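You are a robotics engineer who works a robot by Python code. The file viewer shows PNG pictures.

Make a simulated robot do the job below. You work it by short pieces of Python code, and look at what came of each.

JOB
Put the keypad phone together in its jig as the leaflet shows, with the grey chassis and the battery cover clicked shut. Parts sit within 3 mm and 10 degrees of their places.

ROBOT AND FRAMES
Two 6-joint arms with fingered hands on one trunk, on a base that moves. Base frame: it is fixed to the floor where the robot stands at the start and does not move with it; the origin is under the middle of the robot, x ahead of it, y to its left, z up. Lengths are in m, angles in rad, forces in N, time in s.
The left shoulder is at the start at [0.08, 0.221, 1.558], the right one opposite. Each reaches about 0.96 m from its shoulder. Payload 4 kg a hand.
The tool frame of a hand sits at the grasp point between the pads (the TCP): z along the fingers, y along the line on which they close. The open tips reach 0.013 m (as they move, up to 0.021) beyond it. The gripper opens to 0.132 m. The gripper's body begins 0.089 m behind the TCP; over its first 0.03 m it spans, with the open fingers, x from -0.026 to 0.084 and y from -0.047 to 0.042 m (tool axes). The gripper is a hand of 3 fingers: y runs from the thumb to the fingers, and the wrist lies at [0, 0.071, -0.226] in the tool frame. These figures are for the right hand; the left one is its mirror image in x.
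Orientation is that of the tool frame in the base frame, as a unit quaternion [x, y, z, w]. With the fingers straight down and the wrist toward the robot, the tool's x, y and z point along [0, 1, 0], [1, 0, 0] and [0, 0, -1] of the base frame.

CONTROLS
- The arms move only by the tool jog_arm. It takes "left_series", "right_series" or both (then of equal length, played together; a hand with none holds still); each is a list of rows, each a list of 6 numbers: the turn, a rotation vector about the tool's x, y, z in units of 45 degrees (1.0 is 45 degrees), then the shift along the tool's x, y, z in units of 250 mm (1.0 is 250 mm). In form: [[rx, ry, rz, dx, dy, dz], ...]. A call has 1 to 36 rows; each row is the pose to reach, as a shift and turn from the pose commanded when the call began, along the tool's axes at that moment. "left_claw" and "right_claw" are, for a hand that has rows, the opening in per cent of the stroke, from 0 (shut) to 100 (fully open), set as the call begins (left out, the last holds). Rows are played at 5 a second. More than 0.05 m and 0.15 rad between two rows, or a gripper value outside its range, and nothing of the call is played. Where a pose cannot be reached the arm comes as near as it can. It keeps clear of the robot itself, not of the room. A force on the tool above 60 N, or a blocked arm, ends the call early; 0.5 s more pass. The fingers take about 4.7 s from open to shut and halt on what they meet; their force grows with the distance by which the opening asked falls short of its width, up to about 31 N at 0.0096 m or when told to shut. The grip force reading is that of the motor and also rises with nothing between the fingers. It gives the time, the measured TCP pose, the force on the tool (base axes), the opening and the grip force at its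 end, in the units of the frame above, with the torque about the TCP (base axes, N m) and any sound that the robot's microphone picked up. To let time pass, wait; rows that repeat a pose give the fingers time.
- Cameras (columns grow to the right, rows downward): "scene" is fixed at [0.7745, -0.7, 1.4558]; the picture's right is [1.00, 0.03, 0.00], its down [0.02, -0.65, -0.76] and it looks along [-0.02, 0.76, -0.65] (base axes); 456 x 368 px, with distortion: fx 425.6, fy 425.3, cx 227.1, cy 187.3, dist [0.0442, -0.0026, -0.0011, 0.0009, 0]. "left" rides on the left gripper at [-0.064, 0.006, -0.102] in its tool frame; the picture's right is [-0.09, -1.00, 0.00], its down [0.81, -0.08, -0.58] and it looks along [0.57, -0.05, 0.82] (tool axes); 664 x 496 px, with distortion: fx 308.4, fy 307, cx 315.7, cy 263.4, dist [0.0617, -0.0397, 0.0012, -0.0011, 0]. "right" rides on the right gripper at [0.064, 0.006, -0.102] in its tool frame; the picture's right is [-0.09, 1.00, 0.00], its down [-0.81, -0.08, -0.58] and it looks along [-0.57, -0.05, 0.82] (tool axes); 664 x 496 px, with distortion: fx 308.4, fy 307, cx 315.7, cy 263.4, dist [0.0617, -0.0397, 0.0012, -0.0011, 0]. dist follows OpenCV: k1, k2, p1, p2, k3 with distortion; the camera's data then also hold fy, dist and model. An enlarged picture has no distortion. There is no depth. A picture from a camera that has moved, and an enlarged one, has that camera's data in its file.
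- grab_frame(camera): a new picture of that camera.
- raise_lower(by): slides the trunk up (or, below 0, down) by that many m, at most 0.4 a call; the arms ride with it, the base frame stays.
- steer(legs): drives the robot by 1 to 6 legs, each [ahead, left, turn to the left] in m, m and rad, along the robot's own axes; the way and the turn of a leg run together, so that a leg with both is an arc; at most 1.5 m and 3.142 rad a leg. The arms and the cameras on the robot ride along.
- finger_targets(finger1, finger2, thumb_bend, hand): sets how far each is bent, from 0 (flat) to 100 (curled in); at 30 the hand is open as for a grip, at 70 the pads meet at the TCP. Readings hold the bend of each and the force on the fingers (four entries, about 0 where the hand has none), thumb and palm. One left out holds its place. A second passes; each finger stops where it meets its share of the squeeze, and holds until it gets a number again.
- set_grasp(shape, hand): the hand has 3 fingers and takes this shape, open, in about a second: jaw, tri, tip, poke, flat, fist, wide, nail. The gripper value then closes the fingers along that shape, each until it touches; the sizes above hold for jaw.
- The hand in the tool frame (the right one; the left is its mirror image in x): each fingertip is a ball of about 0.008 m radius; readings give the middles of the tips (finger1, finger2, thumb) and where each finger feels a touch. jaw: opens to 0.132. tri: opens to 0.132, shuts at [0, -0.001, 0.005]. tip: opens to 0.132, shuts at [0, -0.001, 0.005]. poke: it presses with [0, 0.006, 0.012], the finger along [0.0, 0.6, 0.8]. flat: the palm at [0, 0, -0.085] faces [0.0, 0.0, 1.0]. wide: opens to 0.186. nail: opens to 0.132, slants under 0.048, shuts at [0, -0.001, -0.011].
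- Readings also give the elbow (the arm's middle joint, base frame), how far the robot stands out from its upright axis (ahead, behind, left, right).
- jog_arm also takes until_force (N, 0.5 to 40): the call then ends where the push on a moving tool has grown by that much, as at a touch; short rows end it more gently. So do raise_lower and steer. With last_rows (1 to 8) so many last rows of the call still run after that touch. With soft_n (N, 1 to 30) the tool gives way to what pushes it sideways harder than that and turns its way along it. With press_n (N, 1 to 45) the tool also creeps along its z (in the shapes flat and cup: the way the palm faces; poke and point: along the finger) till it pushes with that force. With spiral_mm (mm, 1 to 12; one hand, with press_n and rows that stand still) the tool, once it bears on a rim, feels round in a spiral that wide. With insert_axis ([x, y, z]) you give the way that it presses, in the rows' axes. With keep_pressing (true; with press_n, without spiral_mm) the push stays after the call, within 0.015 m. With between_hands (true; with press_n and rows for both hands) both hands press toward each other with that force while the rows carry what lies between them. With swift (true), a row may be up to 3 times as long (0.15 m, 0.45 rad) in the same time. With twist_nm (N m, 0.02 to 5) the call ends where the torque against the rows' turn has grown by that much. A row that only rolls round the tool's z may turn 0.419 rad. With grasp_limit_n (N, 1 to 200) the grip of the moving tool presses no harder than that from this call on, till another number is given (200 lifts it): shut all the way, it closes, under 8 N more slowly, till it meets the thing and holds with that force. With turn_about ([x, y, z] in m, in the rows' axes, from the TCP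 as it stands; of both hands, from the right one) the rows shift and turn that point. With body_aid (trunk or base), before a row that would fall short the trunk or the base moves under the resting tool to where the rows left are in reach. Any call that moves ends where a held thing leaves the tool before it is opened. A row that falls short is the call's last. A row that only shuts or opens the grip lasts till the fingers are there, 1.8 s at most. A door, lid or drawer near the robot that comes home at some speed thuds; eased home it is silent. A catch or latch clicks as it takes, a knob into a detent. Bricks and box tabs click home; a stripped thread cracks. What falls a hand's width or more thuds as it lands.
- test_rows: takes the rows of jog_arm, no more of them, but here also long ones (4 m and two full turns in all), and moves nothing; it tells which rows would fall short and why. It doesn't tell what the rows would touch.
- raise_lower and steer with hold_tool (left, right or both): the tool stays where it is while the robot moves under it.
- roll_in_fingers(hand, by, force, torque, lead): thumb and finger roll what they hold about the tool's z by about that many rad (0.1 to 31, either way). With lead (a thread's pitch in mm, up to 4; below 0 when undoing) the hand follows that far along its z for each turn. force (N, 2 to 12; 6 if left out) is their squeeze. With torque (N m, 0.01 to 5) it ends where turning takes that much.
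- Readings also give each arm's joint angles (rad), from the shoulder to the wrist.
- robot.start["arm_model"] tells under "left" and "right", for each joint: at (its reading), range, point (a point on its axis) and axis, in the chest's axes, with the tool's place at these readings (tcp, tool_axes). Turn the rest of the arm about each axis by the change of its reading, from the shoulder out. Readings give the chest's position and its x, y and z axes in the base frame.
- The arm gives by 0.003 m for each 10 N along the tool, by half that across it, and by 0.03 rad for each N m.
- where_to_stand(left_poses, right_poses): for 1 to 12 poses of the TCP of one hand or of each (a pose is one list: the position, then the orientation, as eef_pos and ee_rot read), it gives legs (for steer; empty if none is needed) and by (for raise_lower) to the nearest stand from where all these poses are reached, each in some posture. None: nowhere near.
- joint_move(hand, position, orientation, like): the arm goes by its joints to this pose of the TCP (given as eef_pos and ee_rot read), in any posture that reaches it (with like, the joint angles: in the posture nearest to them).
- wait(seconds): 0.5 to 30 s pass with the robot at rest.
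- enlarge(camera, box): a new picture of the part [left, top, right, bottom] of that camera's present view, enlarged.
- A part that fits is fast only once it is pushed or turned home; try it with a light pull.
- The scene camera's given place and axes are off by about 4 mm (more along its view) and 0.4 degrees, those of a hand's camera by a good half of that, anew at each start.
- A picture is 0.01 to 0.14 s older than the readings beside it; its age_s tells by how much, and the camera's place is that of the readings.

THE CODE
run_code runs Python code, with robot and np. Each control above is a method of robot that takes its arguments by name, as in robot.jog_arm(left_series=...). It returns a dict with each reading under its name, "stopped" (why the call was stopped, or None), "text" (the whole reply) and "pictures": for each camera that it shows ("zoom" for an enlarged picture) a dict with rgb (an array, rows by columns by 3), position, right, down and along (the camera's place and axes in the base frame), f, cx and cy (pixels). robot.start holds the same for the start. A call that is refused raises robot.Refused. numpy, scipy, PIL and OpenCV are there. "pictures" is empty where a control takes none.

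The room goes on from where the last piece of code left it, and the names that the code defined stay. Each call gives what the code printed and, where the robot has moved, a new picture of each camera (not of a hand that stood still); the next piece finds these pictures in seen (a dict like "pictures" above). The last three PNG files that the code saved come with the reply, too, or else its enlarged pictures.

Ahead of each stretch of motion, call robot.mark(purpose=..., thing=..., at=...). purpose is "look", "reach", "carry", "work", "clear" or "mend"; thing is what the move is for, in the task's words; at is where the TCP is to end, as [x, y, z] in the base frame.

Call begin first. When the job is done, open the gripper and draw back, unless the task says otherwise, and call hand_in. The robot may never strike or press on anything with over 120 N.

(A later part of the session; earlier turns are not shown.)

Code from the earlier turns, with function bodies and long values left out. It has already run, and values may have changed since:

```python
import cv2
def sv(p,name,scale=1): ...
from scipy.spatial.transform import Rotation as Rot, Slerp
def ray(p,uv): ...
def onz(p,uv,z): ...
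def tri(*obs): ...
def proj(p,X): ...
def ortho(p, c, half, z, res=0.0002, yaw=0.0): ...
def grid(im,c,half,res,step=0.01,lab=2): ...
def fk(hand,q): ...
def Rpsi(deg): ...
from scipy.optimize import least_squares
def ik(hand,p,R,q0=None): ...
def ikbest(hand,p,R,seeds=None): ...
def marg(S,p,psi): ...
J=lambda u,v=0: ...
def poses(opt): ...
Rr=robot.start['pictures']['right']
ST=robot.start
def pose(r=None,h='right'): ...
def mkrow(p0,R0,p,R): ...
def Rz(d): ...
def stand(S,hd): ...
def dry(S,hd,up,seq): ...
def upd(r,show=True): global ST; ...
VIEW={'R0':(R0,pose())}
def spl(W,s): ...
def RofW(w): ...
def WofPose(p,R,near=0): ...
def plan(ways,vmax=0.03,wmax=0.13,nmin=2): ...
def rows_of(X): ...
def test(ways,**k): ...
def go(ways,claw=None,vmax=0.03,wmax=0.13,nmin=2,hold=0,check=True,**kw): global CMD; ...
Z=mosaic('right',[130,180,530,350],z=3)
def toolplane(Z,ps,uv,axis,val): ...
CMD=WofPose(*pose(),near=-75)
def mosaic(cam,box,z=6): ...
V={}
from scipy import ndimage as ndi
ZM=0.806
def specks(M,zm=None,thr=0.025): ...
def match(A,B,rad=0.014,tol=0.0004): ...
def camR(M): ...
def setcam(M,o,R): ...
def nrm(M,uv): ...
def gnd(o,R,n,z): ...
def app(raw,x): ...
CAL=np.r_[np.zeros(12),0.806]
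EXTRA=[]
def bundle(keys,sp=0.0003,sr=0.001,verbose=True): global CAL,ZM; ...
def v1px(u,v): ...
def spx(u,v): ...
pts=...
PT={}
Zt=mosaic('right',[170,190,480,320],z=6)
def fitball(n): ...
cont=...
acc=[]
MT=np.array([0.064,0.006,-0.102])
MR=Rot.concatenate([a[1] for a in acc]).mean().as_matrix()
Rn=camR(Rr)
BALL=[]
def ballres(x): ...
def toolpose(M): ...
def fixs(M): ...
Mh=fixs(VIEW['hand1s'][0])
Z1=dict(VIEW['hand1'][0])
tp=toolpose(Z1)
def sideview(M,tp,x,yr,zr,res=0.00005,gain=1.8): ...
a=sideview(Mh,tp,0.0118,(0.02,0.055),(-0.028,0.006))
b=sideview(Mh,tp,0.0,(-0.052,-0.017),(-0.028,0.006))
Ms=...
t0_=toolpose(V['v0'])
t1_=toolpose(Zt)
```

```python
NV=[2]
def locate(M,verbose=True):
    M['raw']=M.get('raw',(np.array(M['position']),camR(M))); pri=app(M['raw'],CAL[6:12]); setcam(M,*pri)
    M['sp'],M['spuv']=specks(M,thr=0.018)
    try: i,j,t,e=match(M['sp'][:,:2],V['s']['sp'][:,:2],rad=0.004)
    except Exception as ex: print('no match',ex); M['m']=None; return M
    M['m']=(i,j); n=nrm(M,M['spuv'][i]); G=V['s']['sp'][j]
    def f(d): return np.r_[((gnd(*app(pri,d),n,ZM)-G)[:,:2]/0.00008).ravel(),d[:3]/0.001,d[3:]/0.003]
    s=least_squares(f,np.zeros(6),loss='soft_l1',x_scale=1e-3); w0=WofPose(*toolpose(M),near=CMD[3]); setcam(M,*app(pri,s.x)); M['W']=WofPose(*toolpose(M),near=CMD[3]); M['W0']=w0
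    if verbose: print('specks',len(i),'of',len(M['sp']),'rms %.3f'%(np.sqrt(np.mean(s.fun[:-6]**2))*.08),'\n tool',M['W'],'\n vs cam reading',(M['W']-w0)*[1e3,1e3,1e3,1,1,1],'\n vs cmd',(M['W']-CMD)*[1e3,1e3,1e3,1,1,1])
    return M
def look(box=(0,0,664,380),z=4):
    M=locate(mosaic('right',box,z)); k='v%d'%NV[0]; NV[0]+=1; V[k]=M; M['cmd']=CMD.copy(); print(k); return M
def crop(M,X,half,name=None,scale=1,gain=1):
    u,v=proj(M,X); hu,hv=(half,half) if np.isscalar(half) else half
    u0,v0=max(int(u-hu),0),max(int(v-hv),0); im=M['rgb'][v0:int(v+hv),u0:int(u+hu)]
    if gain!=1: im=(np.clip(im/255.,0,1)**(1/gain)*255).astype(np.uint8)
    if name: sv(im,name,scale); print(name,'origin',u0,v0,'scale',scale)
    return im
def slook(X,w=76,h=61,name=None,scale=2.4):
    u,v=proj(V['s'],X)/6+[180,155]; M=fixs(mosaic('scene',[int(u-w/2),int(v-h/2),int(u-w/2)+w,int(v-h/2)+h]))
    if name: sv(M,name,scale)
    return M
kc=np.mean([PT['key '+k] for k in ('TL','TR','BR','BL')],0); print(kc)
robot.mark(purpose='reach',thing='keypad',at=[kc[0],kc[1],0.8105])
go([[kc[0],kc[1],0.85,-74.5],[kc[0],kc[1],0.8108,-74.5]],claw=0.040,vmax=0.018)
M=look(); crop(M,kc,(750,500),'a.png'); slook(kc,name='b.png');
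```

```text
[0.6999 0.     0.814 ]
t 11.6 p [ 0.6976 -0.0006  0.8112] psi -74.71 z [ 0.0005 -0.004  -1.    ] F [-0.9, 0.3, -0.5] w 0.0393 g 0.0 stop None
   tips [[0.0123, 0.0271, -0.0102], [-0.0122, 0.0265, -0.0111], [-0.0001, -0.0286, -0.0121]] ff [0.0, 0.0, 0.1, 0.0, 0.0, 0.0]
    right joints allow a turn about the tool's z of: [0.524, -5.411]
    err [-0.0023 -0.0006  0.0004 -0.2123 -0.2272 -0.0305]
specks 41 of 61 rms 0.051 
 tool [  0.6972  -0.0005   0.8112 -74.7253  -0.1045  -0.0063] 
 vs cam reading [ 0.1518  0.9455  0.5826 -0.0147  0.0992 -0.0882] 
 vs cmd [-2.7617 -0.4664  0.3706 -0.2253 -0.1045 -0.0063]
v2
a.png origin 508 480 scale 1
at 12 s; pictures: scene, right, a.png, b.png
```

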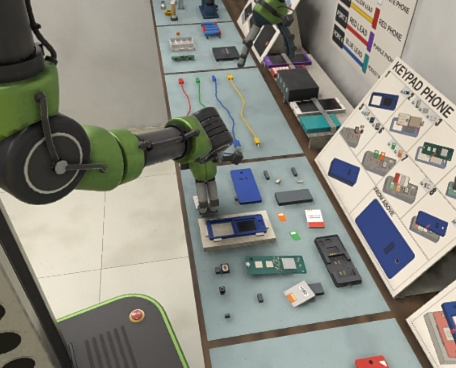

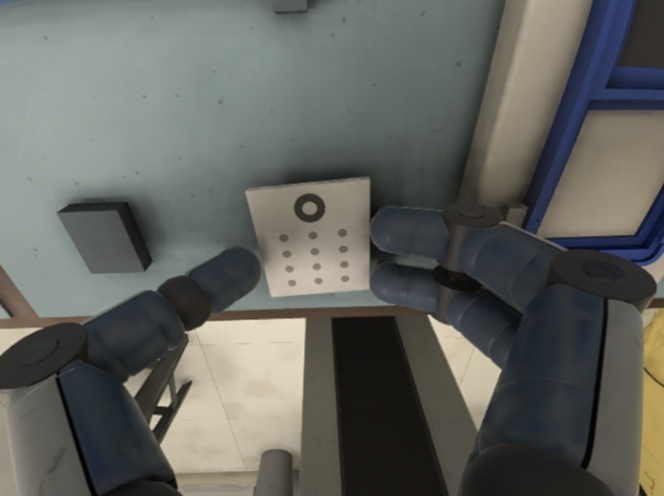

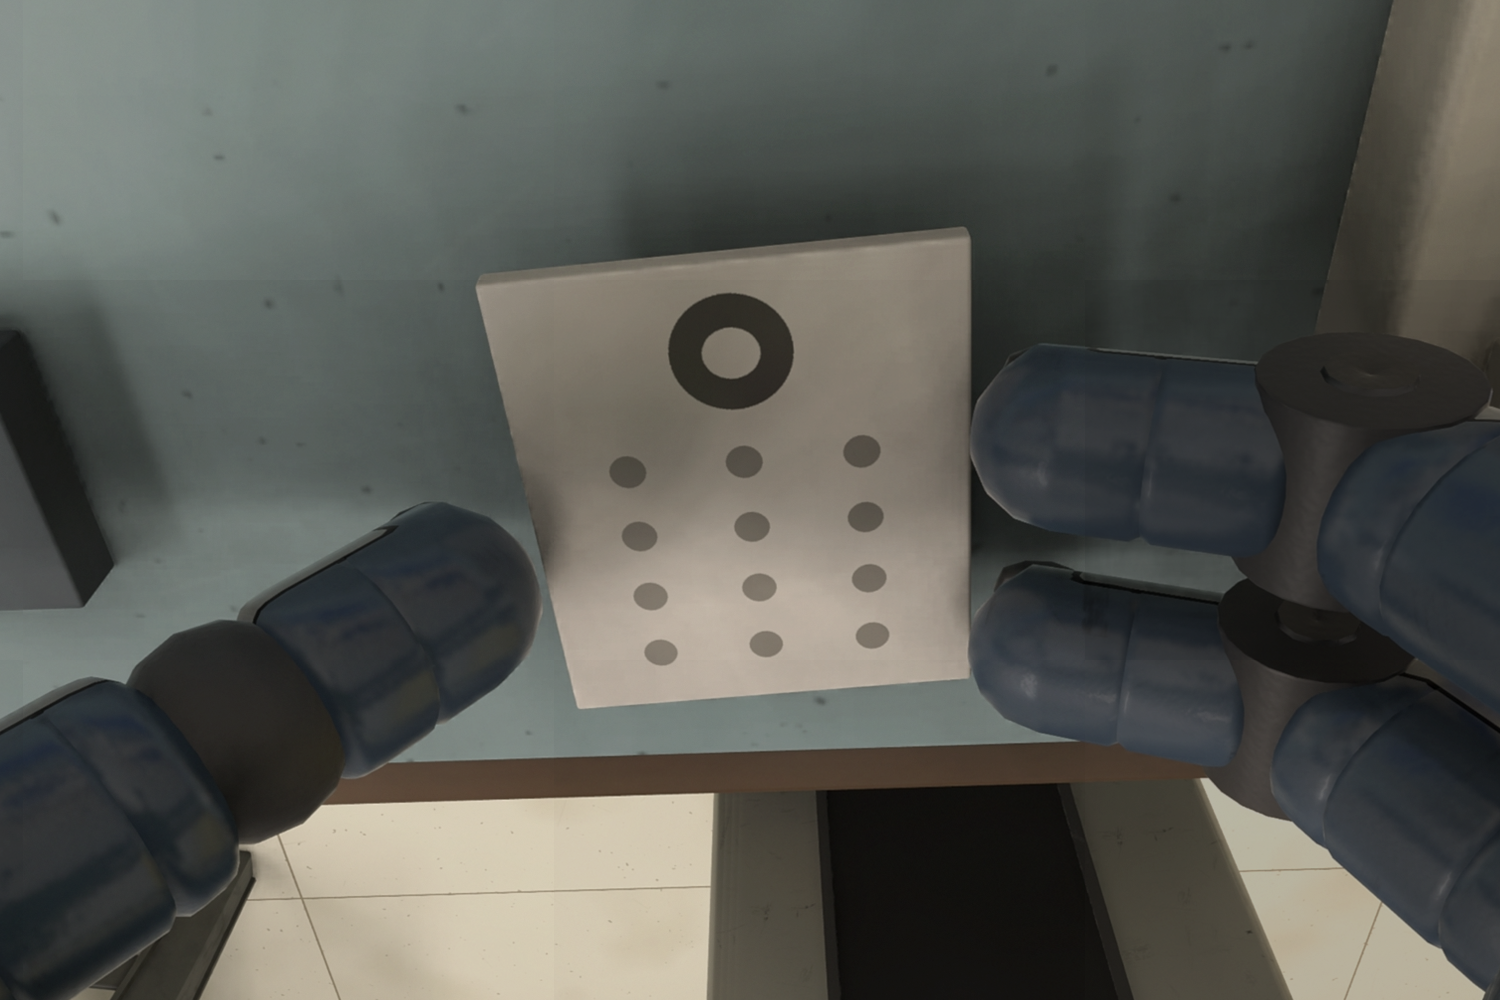

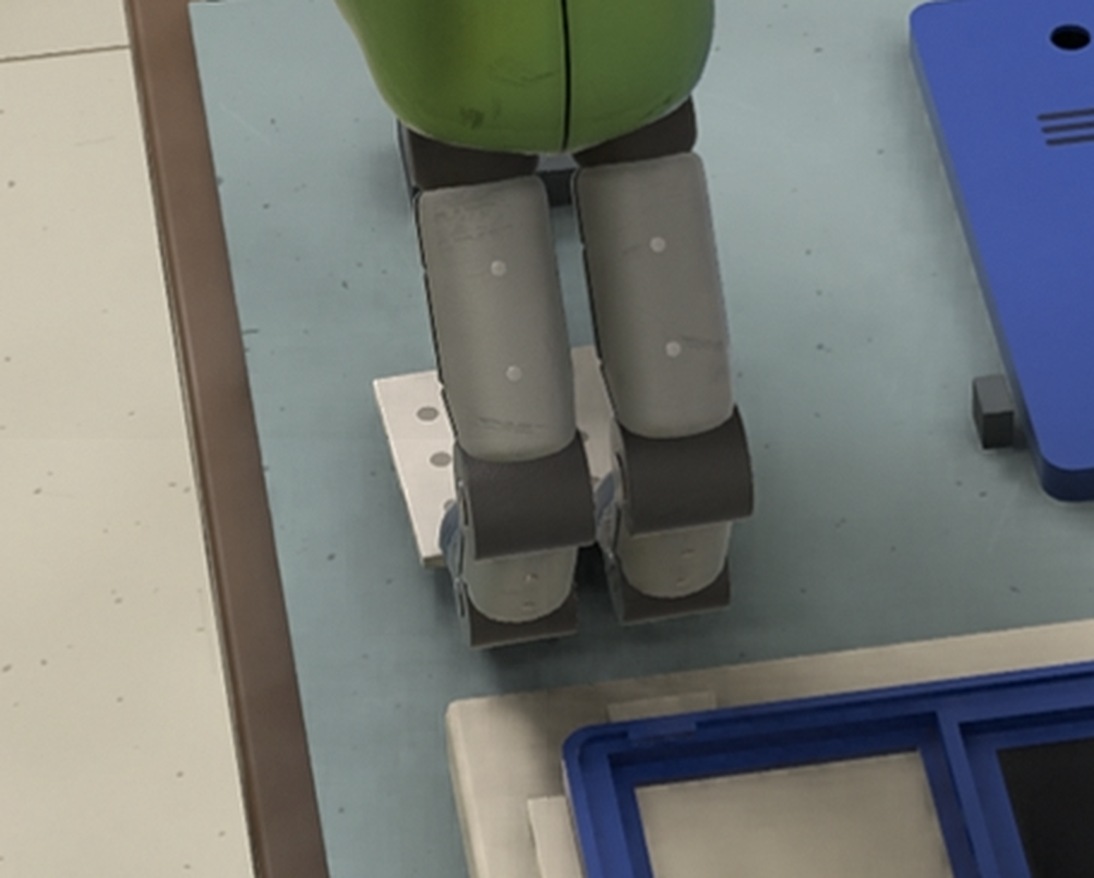

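```python
bundle(['v0','v1','v2'],sp=0.0005,sr=0.0015)
def rectR(q): return Rot.from_euler('ZYX',[q[3],q[4],q[5]],degrees=True).as_matrix()
def rectpts(q,loc): loc=np.atleast_2d(np.array(loc,float)); loc=np.c_[loc,np.zeros((len(loc),3-loc.shape[1]))]; return np.array(q[:3])+loc@rectR(q).T
def corners(q): return rectpts(q,[[q[6]/2,q[7]/2],[q[6]/2,-q[7]/2],[-q[6]/2,-q[7]/2],[-q[6]/2,q[7]/2]])
# edges: 0:+u end, 1:-v side, 2:-u end, 3:+v side
def edgepts(M,A,B,rng,n=24,t0=0.12,t1=0.88):
    a,b=proj(M,A),proj(M,B); t=(b-a)/np.linalg.norm(b-a); nn=np.array([-t[1],t[0]])
    pxm=M['f']/np.linalg.norm((A+B)/2-M['position']); s=np.arange(-max(rng*pxm,2.5),max(rng*pxm,2.5),0.25); out=[]
    H,W=M['rgb'].shape[:2]
    for k in np.linspace(t0,t1,n):
        c=proj(M,A+(B-A)*k)
        if not(8<c[0]<W-8 and 8<c[1]<H-8): continue
        q=(c+s[:,None,None]*nn+np.arange(-3,4)[None,:,None]*t).astype(np.float32)
        pr=cv2.remap(M['rgb'],q[...,0],q[...,1],cv2.INTER_LINEAR).astype(float).mean(1)
        g=np.linalg.norm(ndi.gaussian_filter1d(pr,4,axis=0,order=1),axis=1); i=g.argmax()
        if 1<i<len(s)-2 and g[i]>0.3: out.append(c+s[i]*nn)
    return np.array(out).reshape(-1,2)
def fitrect(q,views,free=(0,1,3),rngs=(0.0008,0.0004,0.00025),verbose=True):
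    q=np.array(q,float); free=list(free)
    for rng in rngs:
        Cn=corners(q); obs=[]
        for M,es in views:
            for e in es:
                e,t0,t1=(e,0.12,0.88) if np.isscalar(e) else e
                pp=edgepts(M,Cn[e],Cn[(e+1)%4],rng,t0=t0,t1=t1)
                if len(pp): obs.append((M,e,pp))
        def f(x,sep=False):
            qq=q.copy(); qq[free]=x; Cn=corners(qq); res=[]
            for M,e,pp in obs:
                a,b=proj(M,Cn[e]),proj(M,Cn[(e+1)%4]); t=(b-a)/np.linalg.norm(b-a); res.append((pp-a)@np.array([-t[1],t[0]]))
            return res if sep else np.concatenate(res)
        s=least_squares(f,q[free],loss='cauchy',f_scale=0.7,x_scale=np.array([1e-3]*3+[1]*3+[1e-3]*2)[free]); q[free]=s.x
    if verbose: print('fit',np.round(q*[1e3,1e3,1e3,1,1,1,1e3,1e3],2),'res px',[(o[1],len(r),round(float(np.median(np.abs(r))),1)) for o,r in zip(obs,f(s.x,True))])
    return q
def overlay(M,qs,X=None,half=500,name='a.png',scale=1,gain=1):
    M2_=dict(M); im=M['rgb'].copy()
    if gain!=1: im=((im/255.)**(1/gain)*255).astype(np.uint8)
    for q,col in zip(qs,[(255,0,0),(0,255,0),(255,255,0),(255,0,255),(0,255,255)]*3):
        cv2.polylines(im,[np.round(proj(M,corners(q))*16).astype(np.int32)],True,col,1,cv2.LINE_AA,4)
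    M2_['rgb']=im; return crop(M2_,qs[0][:3] if X is None else X,half,name,scale)
for k,(a,b) in pts.items(): PT[k]=tri((V['v1'],v1px(*a)),(V['s'],spx(*b)))[0]
kc=np.mean([PT['key '+k] for k in ('TL','TR','BR','BL')],0)
KEY=fitrect([*kc,15.5,0,0,0.047,0.041],[(V['s'],[0,3]),(V['v1'],[1,2,3]),(V['v2'],[0,1,2,3])],free=range(8))
print(tri((V['v2'],(508+731,480+352.5)),(V['v1'],v1px(225.5,743)),(V['s'],spx(382,455))))
kb=KEY.copy(); kb[2]-=0.002; kb=fitrect(kb,[(V['v2'],[0]),(V['s'],[1])],free=[2])
dc=np.mean([PT['dp '+k] for k in ('TL','TR','BR','BL')],0)
DP=fitrect([*dc,12.1,0,0,0.0452,0.0362],[(V['s'],[0,1,2,3]),(V['v1'],[0,1,2,3]),(V['v2'],[2,3])],free=(0,1,2,3,6,7))
kp=DP.copy(); kp[:3]=rectpts(DP,[-0.05,0])[0]; kp[6:]=0.0482,0.0422
KP=fitrect(kp,[(V['s'],[0,2,3]),(V['v1'],[0,1]),(V['v2'],[0,2])],free=(0,1,6,7))
overlay(V['v1'],[DP,KP],X=(DP[:3]+KP[:3])/2,half=(450,650),name='a.png',gain=1.5)
overlay(V['s'],[DP,KP,KEY],X=KP[:3],half=(300,230),name='b.png',scale=2.5)
overlay(V['v2'],[KP],half=(450,450),name='c.png',gain=1.5)
print(WofPose(*toolpose(V['v2'])))
```

```text
v0 87 rms 0.042 dev [ 0.0592 -0.0343  0.0073] [ 0.0095 -0.0336 -0.015 ]
v1 121 rms 0.055 dev [-0.2123 -0.4656 -0.3532] [-0.0461 -0.058   0.0314]
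v2 41 rms 0.046 dev [0.188  0.488  0.3578] [ 0.0637  0.0742 -0.0165]
scene [-2.7226  0.7406  0.3139] [-0.3577 -0.2213 -0.2223] 
mount [ 0.208   0.1006 -0.4083] [-0.0136  0.0665 -0.1655] sd [0.2547 0.2059 0.4177] [0.0512 0.0771 0.0936] 
ZM 0.8021960676872485 0.0006531933211337631
fit [699.63  -0.19 813.92  15.7   -0.25   0.33  47.88  41.75] res px [(0, 24, 0.2), (3, 24, 0.0), (1, 24, 0.2), (2, 24, 0.0), (3, 24, 0.1), (0, 24, 0.2), (1, 24, 0.1), (2, 24, 0.0), (3, 24, 0.2)]
(array([0.7147, 0.004 , 0.8142]), [np.float64(4.448426643138702e-05), np.float64(5.892899755222193e-05), np.float64(4.441897646016322e-05)])
fit [699.63  -0.19 811.48  15.7   -0.25   0.33  47.88  41.75] res px [(0, 24, 0.1), (1, 24, 0.5)]
fit [790.71 -78.8  820.86  12.29   0.     0.    45.72  36.75] res px [(0, 24, 0.3), (1, 24, 1.0), (2, 24, 0.1), (3, 24, 0.3), (0, 24, 0.2), (1, 24, 0.2), (2, 24, 0.2), (3, 24, 0.1), (2, 10, 0.2), (3, 6, 0.8)]
fit [742.2  -89.58 820.86  12.29   0.     0.    48.58  42.47] res px [(0, 24, 0.2), (2, 24, 0.7), (3, 24, 0.0), (0, 24, 0.0), (1, 24, 0.0), (0, 11, 0.2), (2, 15, 0.4)]
a.png origin 1948 0 scale 1
b.png origin 0 208 scale 2.5
c.png origin 2028 291 scale 1
[  0.6971  -0.0008   0.811  -74.727   -0.1227   0.0271]
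at 12 s; pictures: a.png, b.png, c.png
```

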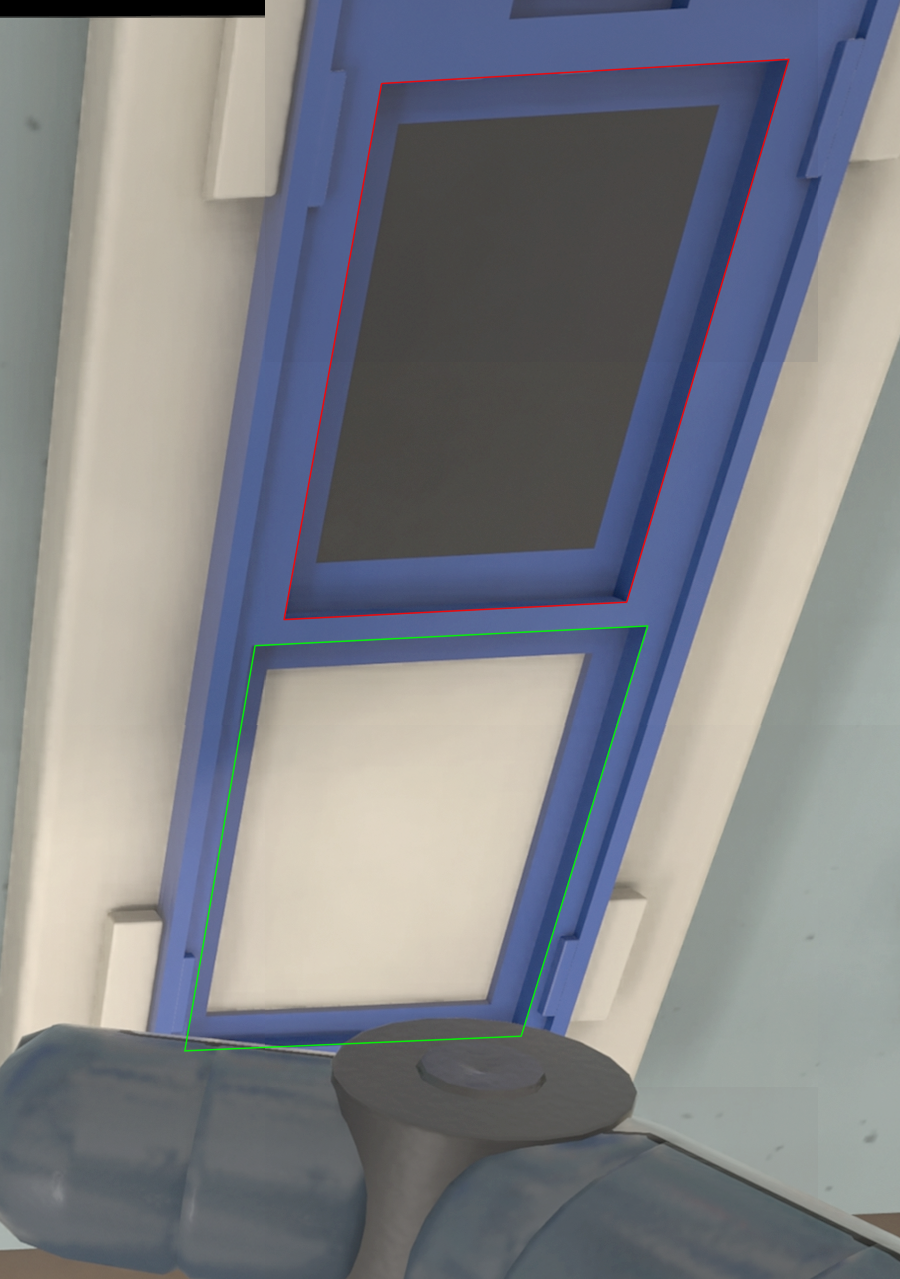

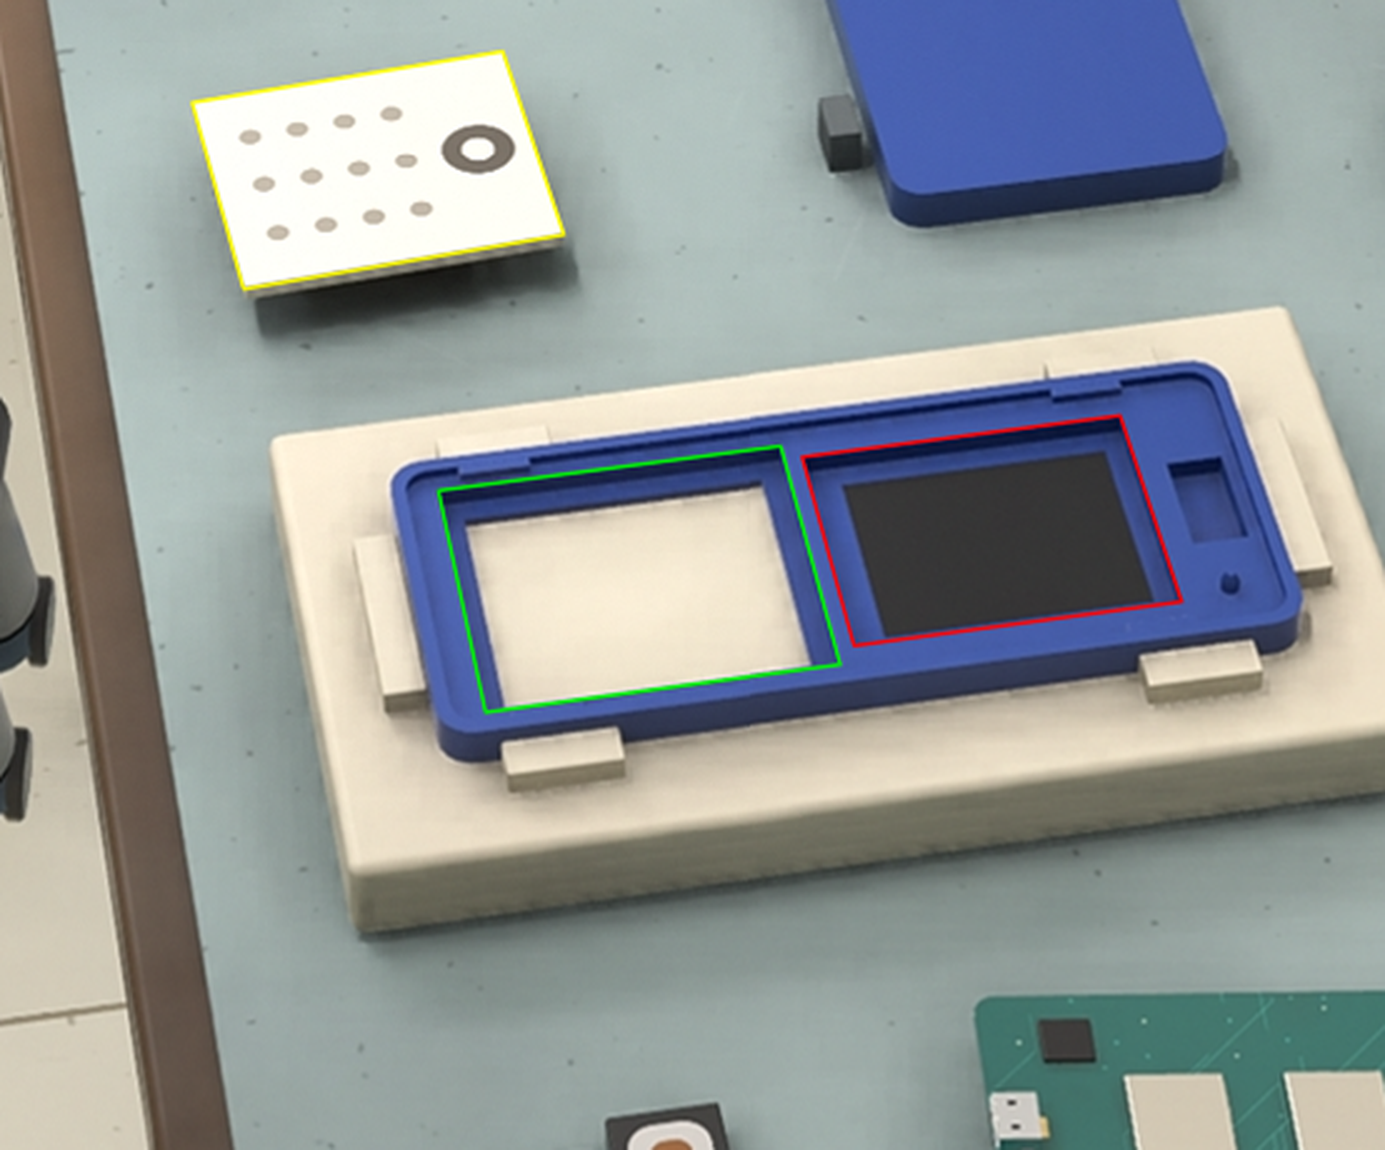

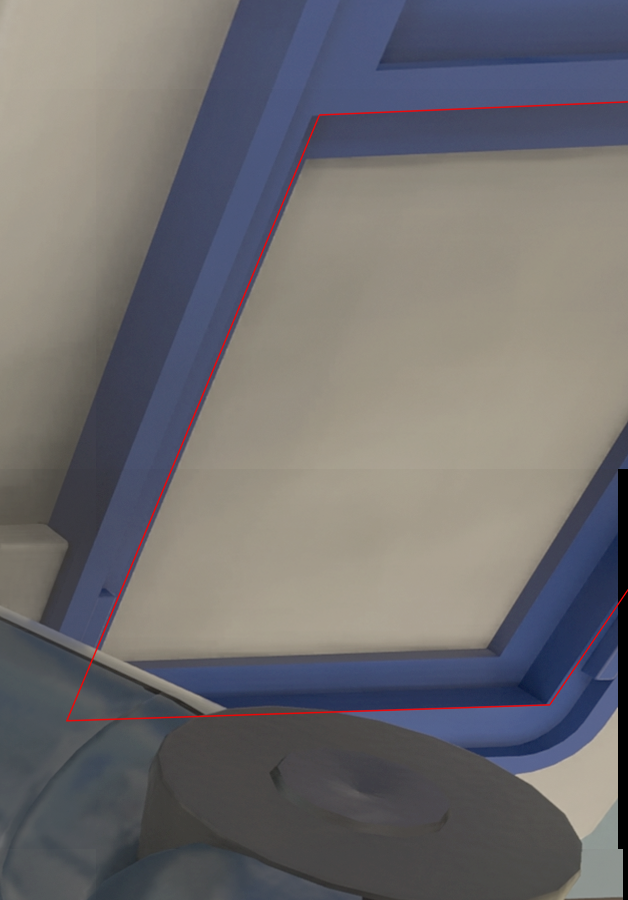

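```python
CMD=WofPose(*toolpose(V['v2']),near=-75)
def grip(w,n=1,**kw):
    return upd(robot.jog_arm(right_series=[[0.]*6]*n,right_claw=float(w/0.132*100),**kw))
r=grip(0,grasp_limit_n=6)
M=look(); crop(M,kc,(600,400),'a.png')
K1=fitrect(KEY,[(M,[0,2,(1,0.05,0.15),(3,0.6,0.9)])],free=(0,1,2,3,4,5),rngs=(0.0012,0.0005,0.0003))
```

```text
t 13.0 p [0.6976 0.0001 0.813 ] psi -74.83 z [ 0.0003 -0.002  -1.    ] F [-0.5, 0.5, 1.7] w 0.0165 g 0.1 stop stopped in row 1 (right hand): the held thing left the tool; the commanded pose is now the measured one
   tips [[0.012, 0.0161, -0.0105], [-0.0122, 0.0157, -0.0106], [-0.0006, -0.0173, -0.0125]] ff [0.1, 0.1, 0.1, 0.1, 2.3, 0.0]
    right_mean force: [-0.08, 0.12, 0.35] | right_touch: [-, -, [-0.0005, -0.0153, -0.0021]] | right joints allow a turn about the tool's z of: [0.524, -5.411] | stopped in row 1 (right hand): the held thing left the tool; the commanded pose is now the measured one
specks 47 of 73 rms 0.056 
 tool [  0.6971  -0.0005   0.812  -74.7241  -0.0696   0.0341] 
 vs cam reading [-0.5535 -0.9611  2.1886 -0.0048  0.0969 -0.0147] 
 vs cmd [0.0189 0.2762 1.002  0.0029 0.053  0.007 ]
v3
a.png origin 661 575 scale 1
fit [699.65   0.87 813.3   15.3    2.62  -2.43  47.88  41.75] res px [(0, 23, 0.1), (2, 22, 0.2), (1, 2, 0.1), (3, 1, 0.0)]
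at 13 s; pictures: scene, right, a.png
```

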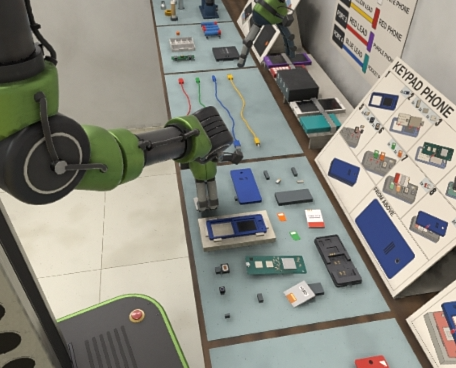

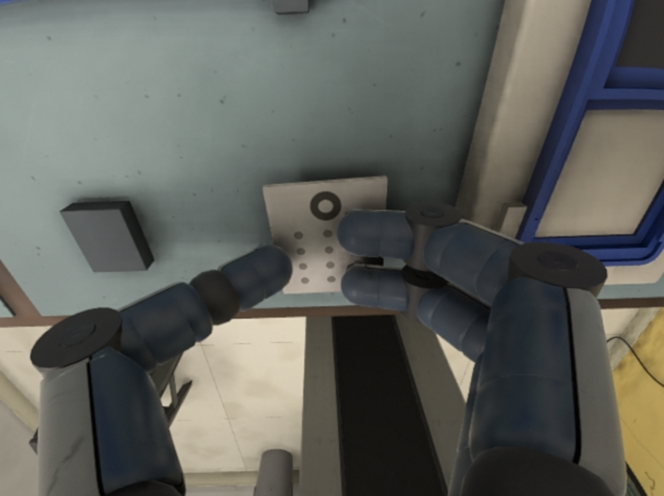

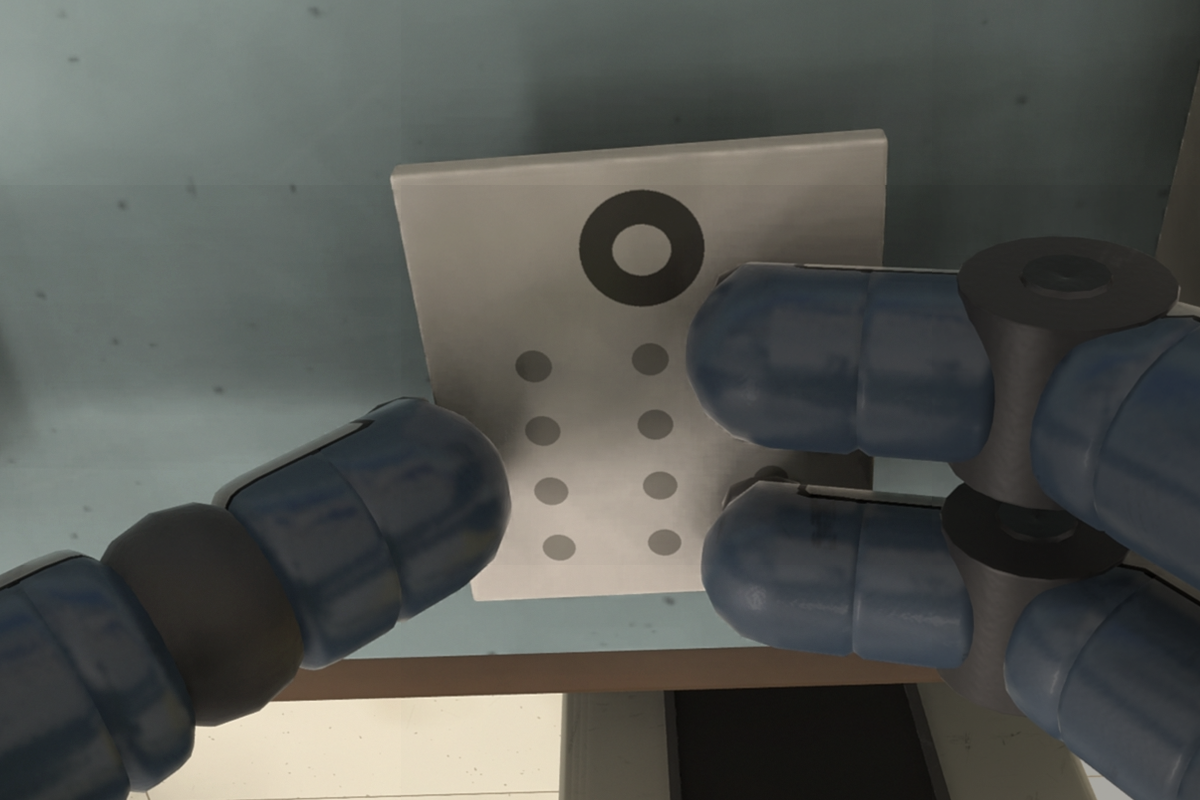

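```python
def blob(M,uv,r=30,dark=True):
    u,v=int(round(uv[0])),int(round(uv[1])); g=M['rgb'][v-r:v+r+1,u-r:u+r+1].astype(float).mean(2); g=cv2.GaussianBlur(g,(0,0),1)
    ring=np.r_[g[0],g[-1],g[:,0],g[:,-1]]; th=(g[r-2:r+3,r-2:r+3].mean()+np.median(ring))/2
    lab,_=ndi.label(g<th if dark else g>th); vv,uu=np.nonzero(lab==lab[r,r]); return np.array([u-r+uu.mean(),v-r+vv.mean()])
def tolocal(q,M,uv,h=0):
    o,d=ray(M,uv); R=rectR(q); o=R.T@(o-q[:3]); d=R.T@d; return o+d*(h-o[2])/d[2]
def fitpts(q,obs,free=range(6),verbose=True):
    q=np.array(q,float); free=list(free)
    def f(x):
        qq=q.copy(); qq[free]=x; return np.concatenate([(proj(M,rectpts(qq,loc))-np.array(uv)).ravel() for M,loc,uv in obs])
    s=least_squares(f,q[free],x_scale=np.array([1e-3]*3+[1]*3)[free],loss='soft_l1'); q[free]=s.x
    if verbose: print('fitpts',np.round(q*[1e3,1e3,1e3,1,1,1,1e3,1e3],2),'rms px %.2f'%np.sqrt(np.mean(s.fun**2)))
    return q
KEY[2]=0.8142; KEY[4:6]=0
d2=[(628,472),(640,536),(651,596),(661,652),(744,461),(752,526),(759,587),(766,644),(862,451),(866,517),(869,578),(872,635)]
KD=np.array([tolocal(KEY,V['v2'],blob(V['v2'],np.array(d)+[508,480])) for d in d2]+[tolocal(KEY,V['v2'],blob(V['v2'],(508+731,480+352.5),38,False))]); print(KD*1000)
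d3=[(533,366),(543,431),(551,491),(559,547),(650,359),(655,424),(660,485),(664,542)]
uv=[blob(M,np.array(d)+[661,575],26) for d in d3]+[blob(M,(661+641,575+249),38,False)]
K1=fitpts(KEY,[(M,KD[[0,1,2,3,4,5,6,7,12]],uv)])
K1b=fitrect(K1,[(M,[0,2,(1,0.03,0.17),(3,0.65,0.9)])],free=(0,1,2,3,4,5),rngs=(0.0005,0.0003))
print(ST['text'])
```

```text
[[  4.6636  10.8681   0.    ]
 [ -2.5003  10.8833   0.    ]
 [ -9.7135  10.8672   0.    ]
 [-16.9408  10.8591   0.    ]
 [  4.6733   0.0114   0.    ]
 [ -2.4792  -0.0281   0.    ]
 [ -9.676   -0.021    0.    ]
 [-16.8913  -0.0487   0.    ]
 [  4.6956 -10.8859   0.    ]
 [ -2.4617 -10.9051   0.    ]
 [ -9.6548 -10.9049   0.    ]
 [-16.8512 -10.9256  -0.    ]
 [ 15.637    0.0116   0.    ]]
fitpts [701.59  -5.03 815.52  15.28  -0.61  -2.63  47.88  41.75] rms px 1.66
fit [701.23  -5.15 814.64  15.27  -0.32  -2.04  47.88  41.75] res px [(0, 24, 0.3), (2, 20, 0.1), (1, 24, 0.1), (3, 24, 0.1)]
clock: 13.0
left_eef_pos: [0.8421, 0.3755, 0.9864]
left_ee_rot: [0.517, 0.856, -0.001, -0.001]
left_force: [-0.4, 1.1, 0.9]
left_mean force: [-0.01, -0.26, 0.06]
left_ft_torque: [-0.03, 0.0, 0.03]
left_gripper_width: 0.1322
left_finger_force: 0.0
left_shape: jaw
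left_bend: [30.0, 30.0, 30.0]
left_finger forces: [0.0, 0.1, 0.0, 0.0, 0.0, 0.1]
left_fingertips: [[-0.0115, 0.0739, 0.0046], [0.0119, 0.0742, 0.0046], [-0.0003, -0.0755, 0.0041]]
left_joint angles: [0.028, 0.84, 0.0, 0.476, -0.019, -2.014, -0.03]
left_elbow: [0.623, 0.2519, 1.3402]
right_eef_pos: [0.6976, 0.0001, 0.813]
right_ee_rot: [0.991, 0.132, 0.0, 0.001]
right_force: [-0.5, 0.5, 1.7]
right_mean force: [-0.08, 0.12, 0.35]
right_ft_torque: [0.02, 0.0, -0.02]
right_gripper_width: 0.0165
right_finger_force: 0.1
right_shape: nail
right_bend: [71.0, 71.0, 50.0]
right_finger forces: [0.1, 0.1, 0.1, 0.1, 2.3, 0.0]
right_fingertips: [[0.012, 0.0161, -0.0105], [-0.0122, 0.0157, -0.0106], [-0.0006, -0.0173, -0.0125]]
right_touch: [-, -, [-0.0005, -0.0153, -0.0021]]
right_joint angles: [-0.483, -0.22, 0.0, 1.464, 0.688, -0.876, 1.922]
right_elbow: [0.5372, -0.3253, 1.1848]
right joints allow a turn about the tool's z of: [0.524, -5.411]
trunk travel left (down, up): [-0.811, 0.029]
robot x, y, heading: [0.39, -0.1333, 0.484]
stands out: [0.764, 0.29, 0.295, 0.317]
chest position: [0.3926, -0.1304, 1.5586]
chest axes: [[0.8841, 0.4673, -0.0023], [-0.4673, 0.8841, -0.0003], [0.0019, 0.0013, 1.0]]
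stopped in row 1 (right hand): the held thing left the tool; the commanded pose is now the measured one
at 13 s; pictures: none, as the robot has not moved
```

```python
tp=toolpose(M)
Sx=slook(tp[0]+[0,0,0.02],w=50,h=50)
im=cv2.resize(Sx['rgb'],None,fx=4,fy=4,interpolation=cv2.INTER_CUBIC); im=((im/255.)**0.6*255).astype(np.uint8)
def drawball(im,Mv,X,rad,sc=1,col=(0,255,0)):
    d=X-Mv['position']; d/=np.linalg.norm(d); a=np.cross(d,[0,0,1.]); a/=np.linalg.norm(a); b=np.cross(d,a); th=np.linspace(0,2*np.pi,60)
    P_=proj(Mv,X+rad*(np.cos(th)[:,None]*a+np.sin(th)[:,None]*b)); cv2.polylines(im,[np.round(((P_+.5)*sc-.5)*16).astype(np.int32)],True,col,1,cv2.LINE_AA,4)
tips=np.array([[0.0118,0.0159,-0.0106],[-0.0118,0.0159,-0.0106],[0,-0.0173,-0.0123]])
for t,rad in zip(tips,(.008,.008,.009)): drawball(im,Sx,tp[0]+tp[1]@t,rad,4)
rim=[(958,278),(990,247),(1060,237),(1130,247),(1177,288),(1150,317),(1090,326),(1010,315)]
for x in (0.0203,):
    P_=np.array([toolplane(M,tp,np.array(uv)+[661,575],0,x)[1:] for uv in rim])
    s=np.linalg.lstsq(np.c_[2*P_,np.ones(len(P_))],(P_**2).sum(1),rcond=None)[0]; rr=np.sqrt(s[2]+s[0]**2+s[1]**2); print(x,s[:2],rr)
th=np.linspace(0,2*np.pi,60)
for x in (0.0203,0.0033,-0.0033,-0.0203):
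    X=tp[0]+np.c_[np.full(60,x),s[0]+rr*np.cos(th),s[1]+rr*np.sin(th)]@tp[1].T
    cv2.polylines(im,[np.round(((proj(Sx,X)+.5)*4-.5)*16).astype(np.int32)],True,(255,0,0),1,cv2.LINE_AA,4)
sv(im,'a.png')
Z6=mosaic('right',[225,165,425,325],6); setcam(Z6,M['position'],camR(M)); im=((Z6['rgb']/255.)**0.6*255).astype(np.uint8)
for t,rad in zip(tips,(.008,.008,.009)): drawball(im,Z6,tp[0]+tp[1]@t,rad,1)
sv(im,'b.png')
```

```text
0.0203 [ 0.0371 -0.0184] 0.007537725998267208
at 13 s; pictures: a.png, b.png
```

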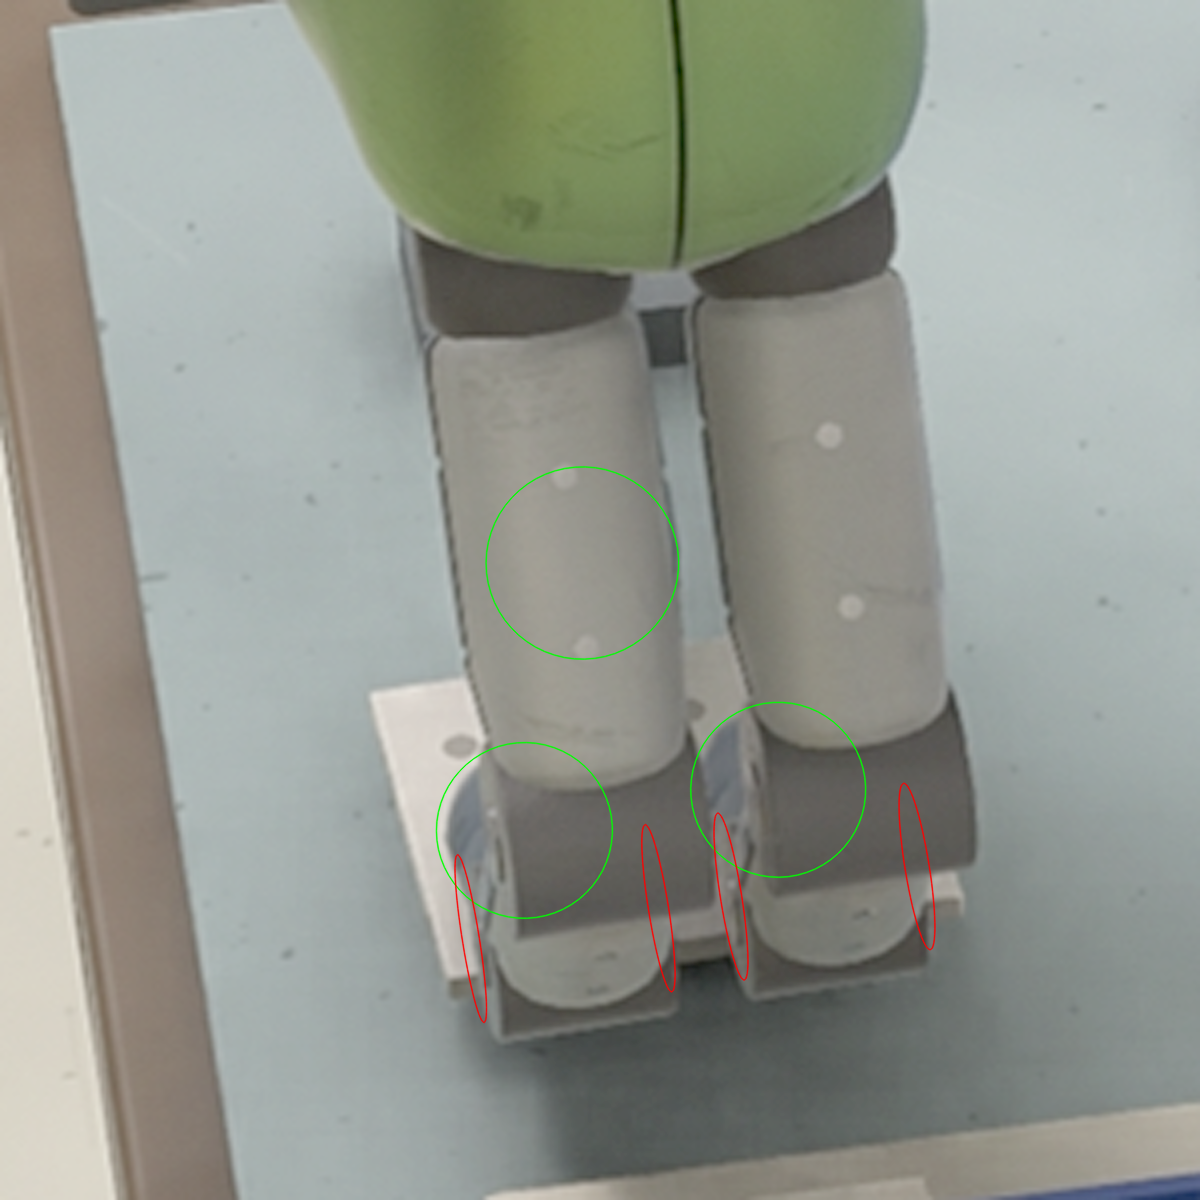

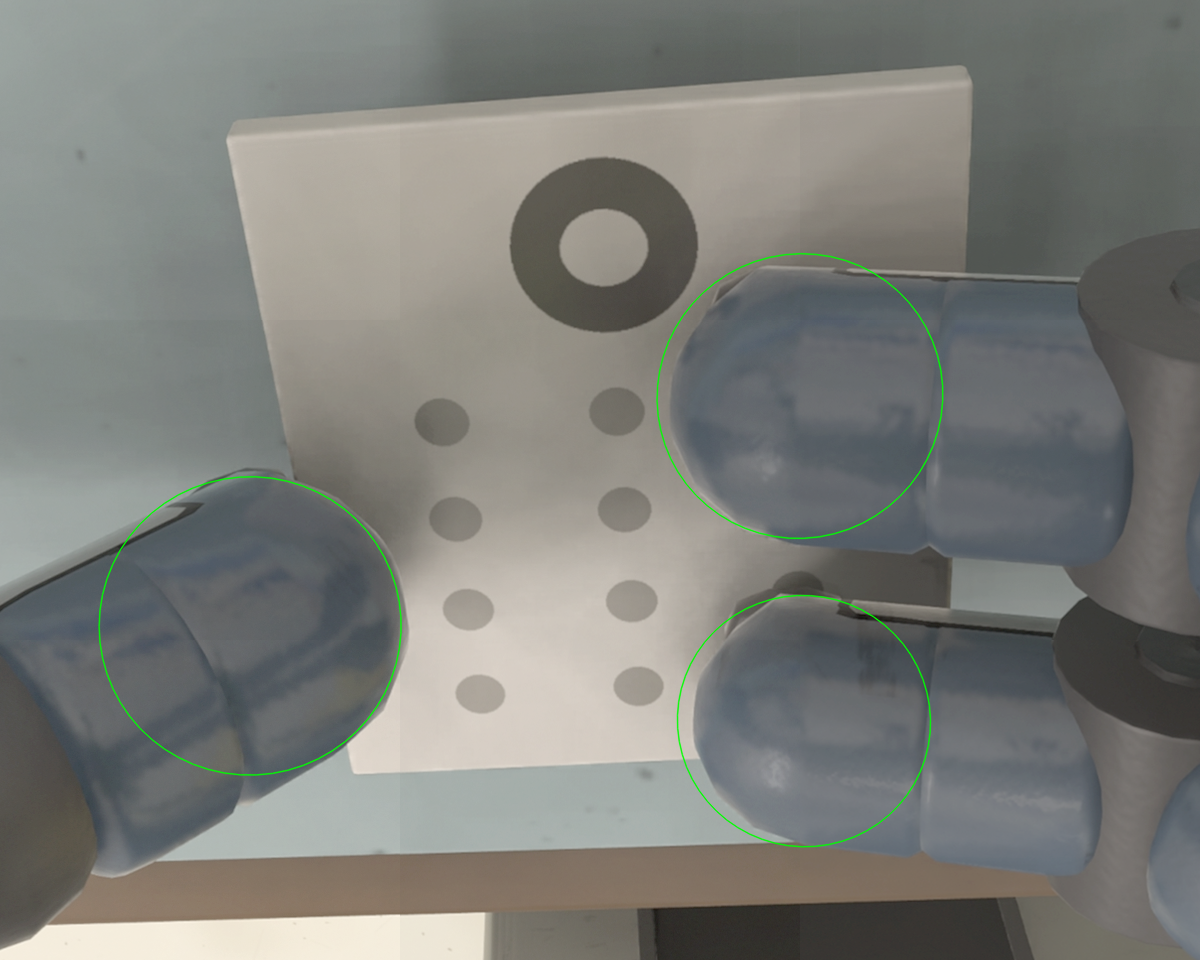

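```python
CMD=M['W'].copy()
robot.mark(purpose='mend',thing='keypad',at=[0.7012,-0.0051,0.8096])
def gorows(X,claw=None,**kw):
    global CMD
    X=[np.r_[x,[0,0]][:6] for x in X]
    if claw is not None: kw['right_claw']=float(claw/0.132*100)
    r=upd(robot.jog_arm(right_series=rows_of(X),**kw)); m=WofPose(*pose(),near=X[-1][3]); print('    err',m-X[-1])
    CMD=m if (r['stopped'] or 'press_n' in kw or 'soft_n' in kw) else X[-1].copy(); return r
a=CMD[:3]; b=np.array([0.7012,-0.0051,0.8096])
gorows([[a[0],a[1],0.8145,-74.7],[a[0],a[1],0.8155,-74.7],[*(a*.6+b*.4)[:2],0.8155,-74.7],[*(a*.2+b*.8)[:2],0.815,-74.7],[*b[:2],0.813,-74.7],[*b[:2],0.811,-74.7],[*b,-74.7]],claw=0.041)
M=look(); crop(M,kc,(600,400),'a.png')
q=K1b.copy(); q[2]=0.814; q[4:6]=0
K1=fitrect(q,[(M,[0,2,(1,0.03,0.17),(3,0.6,0.9)])],free=(0,1,3),rngs=(0.002,0.0006,0.0003))
K1=fitrect(K1,[(M,[0,2,(1,0.03,0.17),(3,0.6,0.9)])],free=range(6),rngs=(0.0006,0.0003))
def intool(M,q):
    p,R=toolpose(M); return R.T@(q[:3]-p)
print(intool(M,K1)*1000)
```

```text
t 15.0 p [ 0.702  -0.0055  0.8089] psi -74.83 z [ 0.0005 -0.004  -1.    ] F [0.8, -0.7, 0.0] w 0.0407 g 0.1 stop None
   tips [[0.0125, 0.0277, -0.0106], [-0.0121, 0.0274, -0.0089], [0.0005, -0.0293, -0.0115]] ff [0.0, 0.1, 0.0, 0.1, 0.0, 0.0]
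    right joints allow a turn about the tool's z of: [0.524, -5.411]
    err [ 0.0008 -0.0004 -0.0007 -0.1259 -0.2272 -0.0303]
specks 42 of 62 rms 0.055 
 tool [  0.7017  -0.0051   0.8093 -74.737   -0.124    0.0092] 
 vs cam reading [-1.6274  0.0757  0.1864 -0.0323  0.0491 -0.0909] 
 vs cmd [ 0.5102  0.0299 -0.343  -0.037  -0.124   0.0092]
v4
a.png origin 605 624 scale 1
fit [701.37  -6.38 814.    15.63   0.     0.    47.88  41.75] res px [(0, 24, 0.5), (2, 24, 1.0), (1, 24, 0.1), (3, 24, 0.2)]
fit [701.34  -6.37 813.94  15.64  -0.29  -0.26  47.88  41.75] res px [(0, 24, 0.3), (2, 24, 0.1), (1, 24, 0.2), (3, 24, 0.1)]
[-0.6978  1.1645 -4.678 ]
at 15 s; pictures: scene, right, a.png
```

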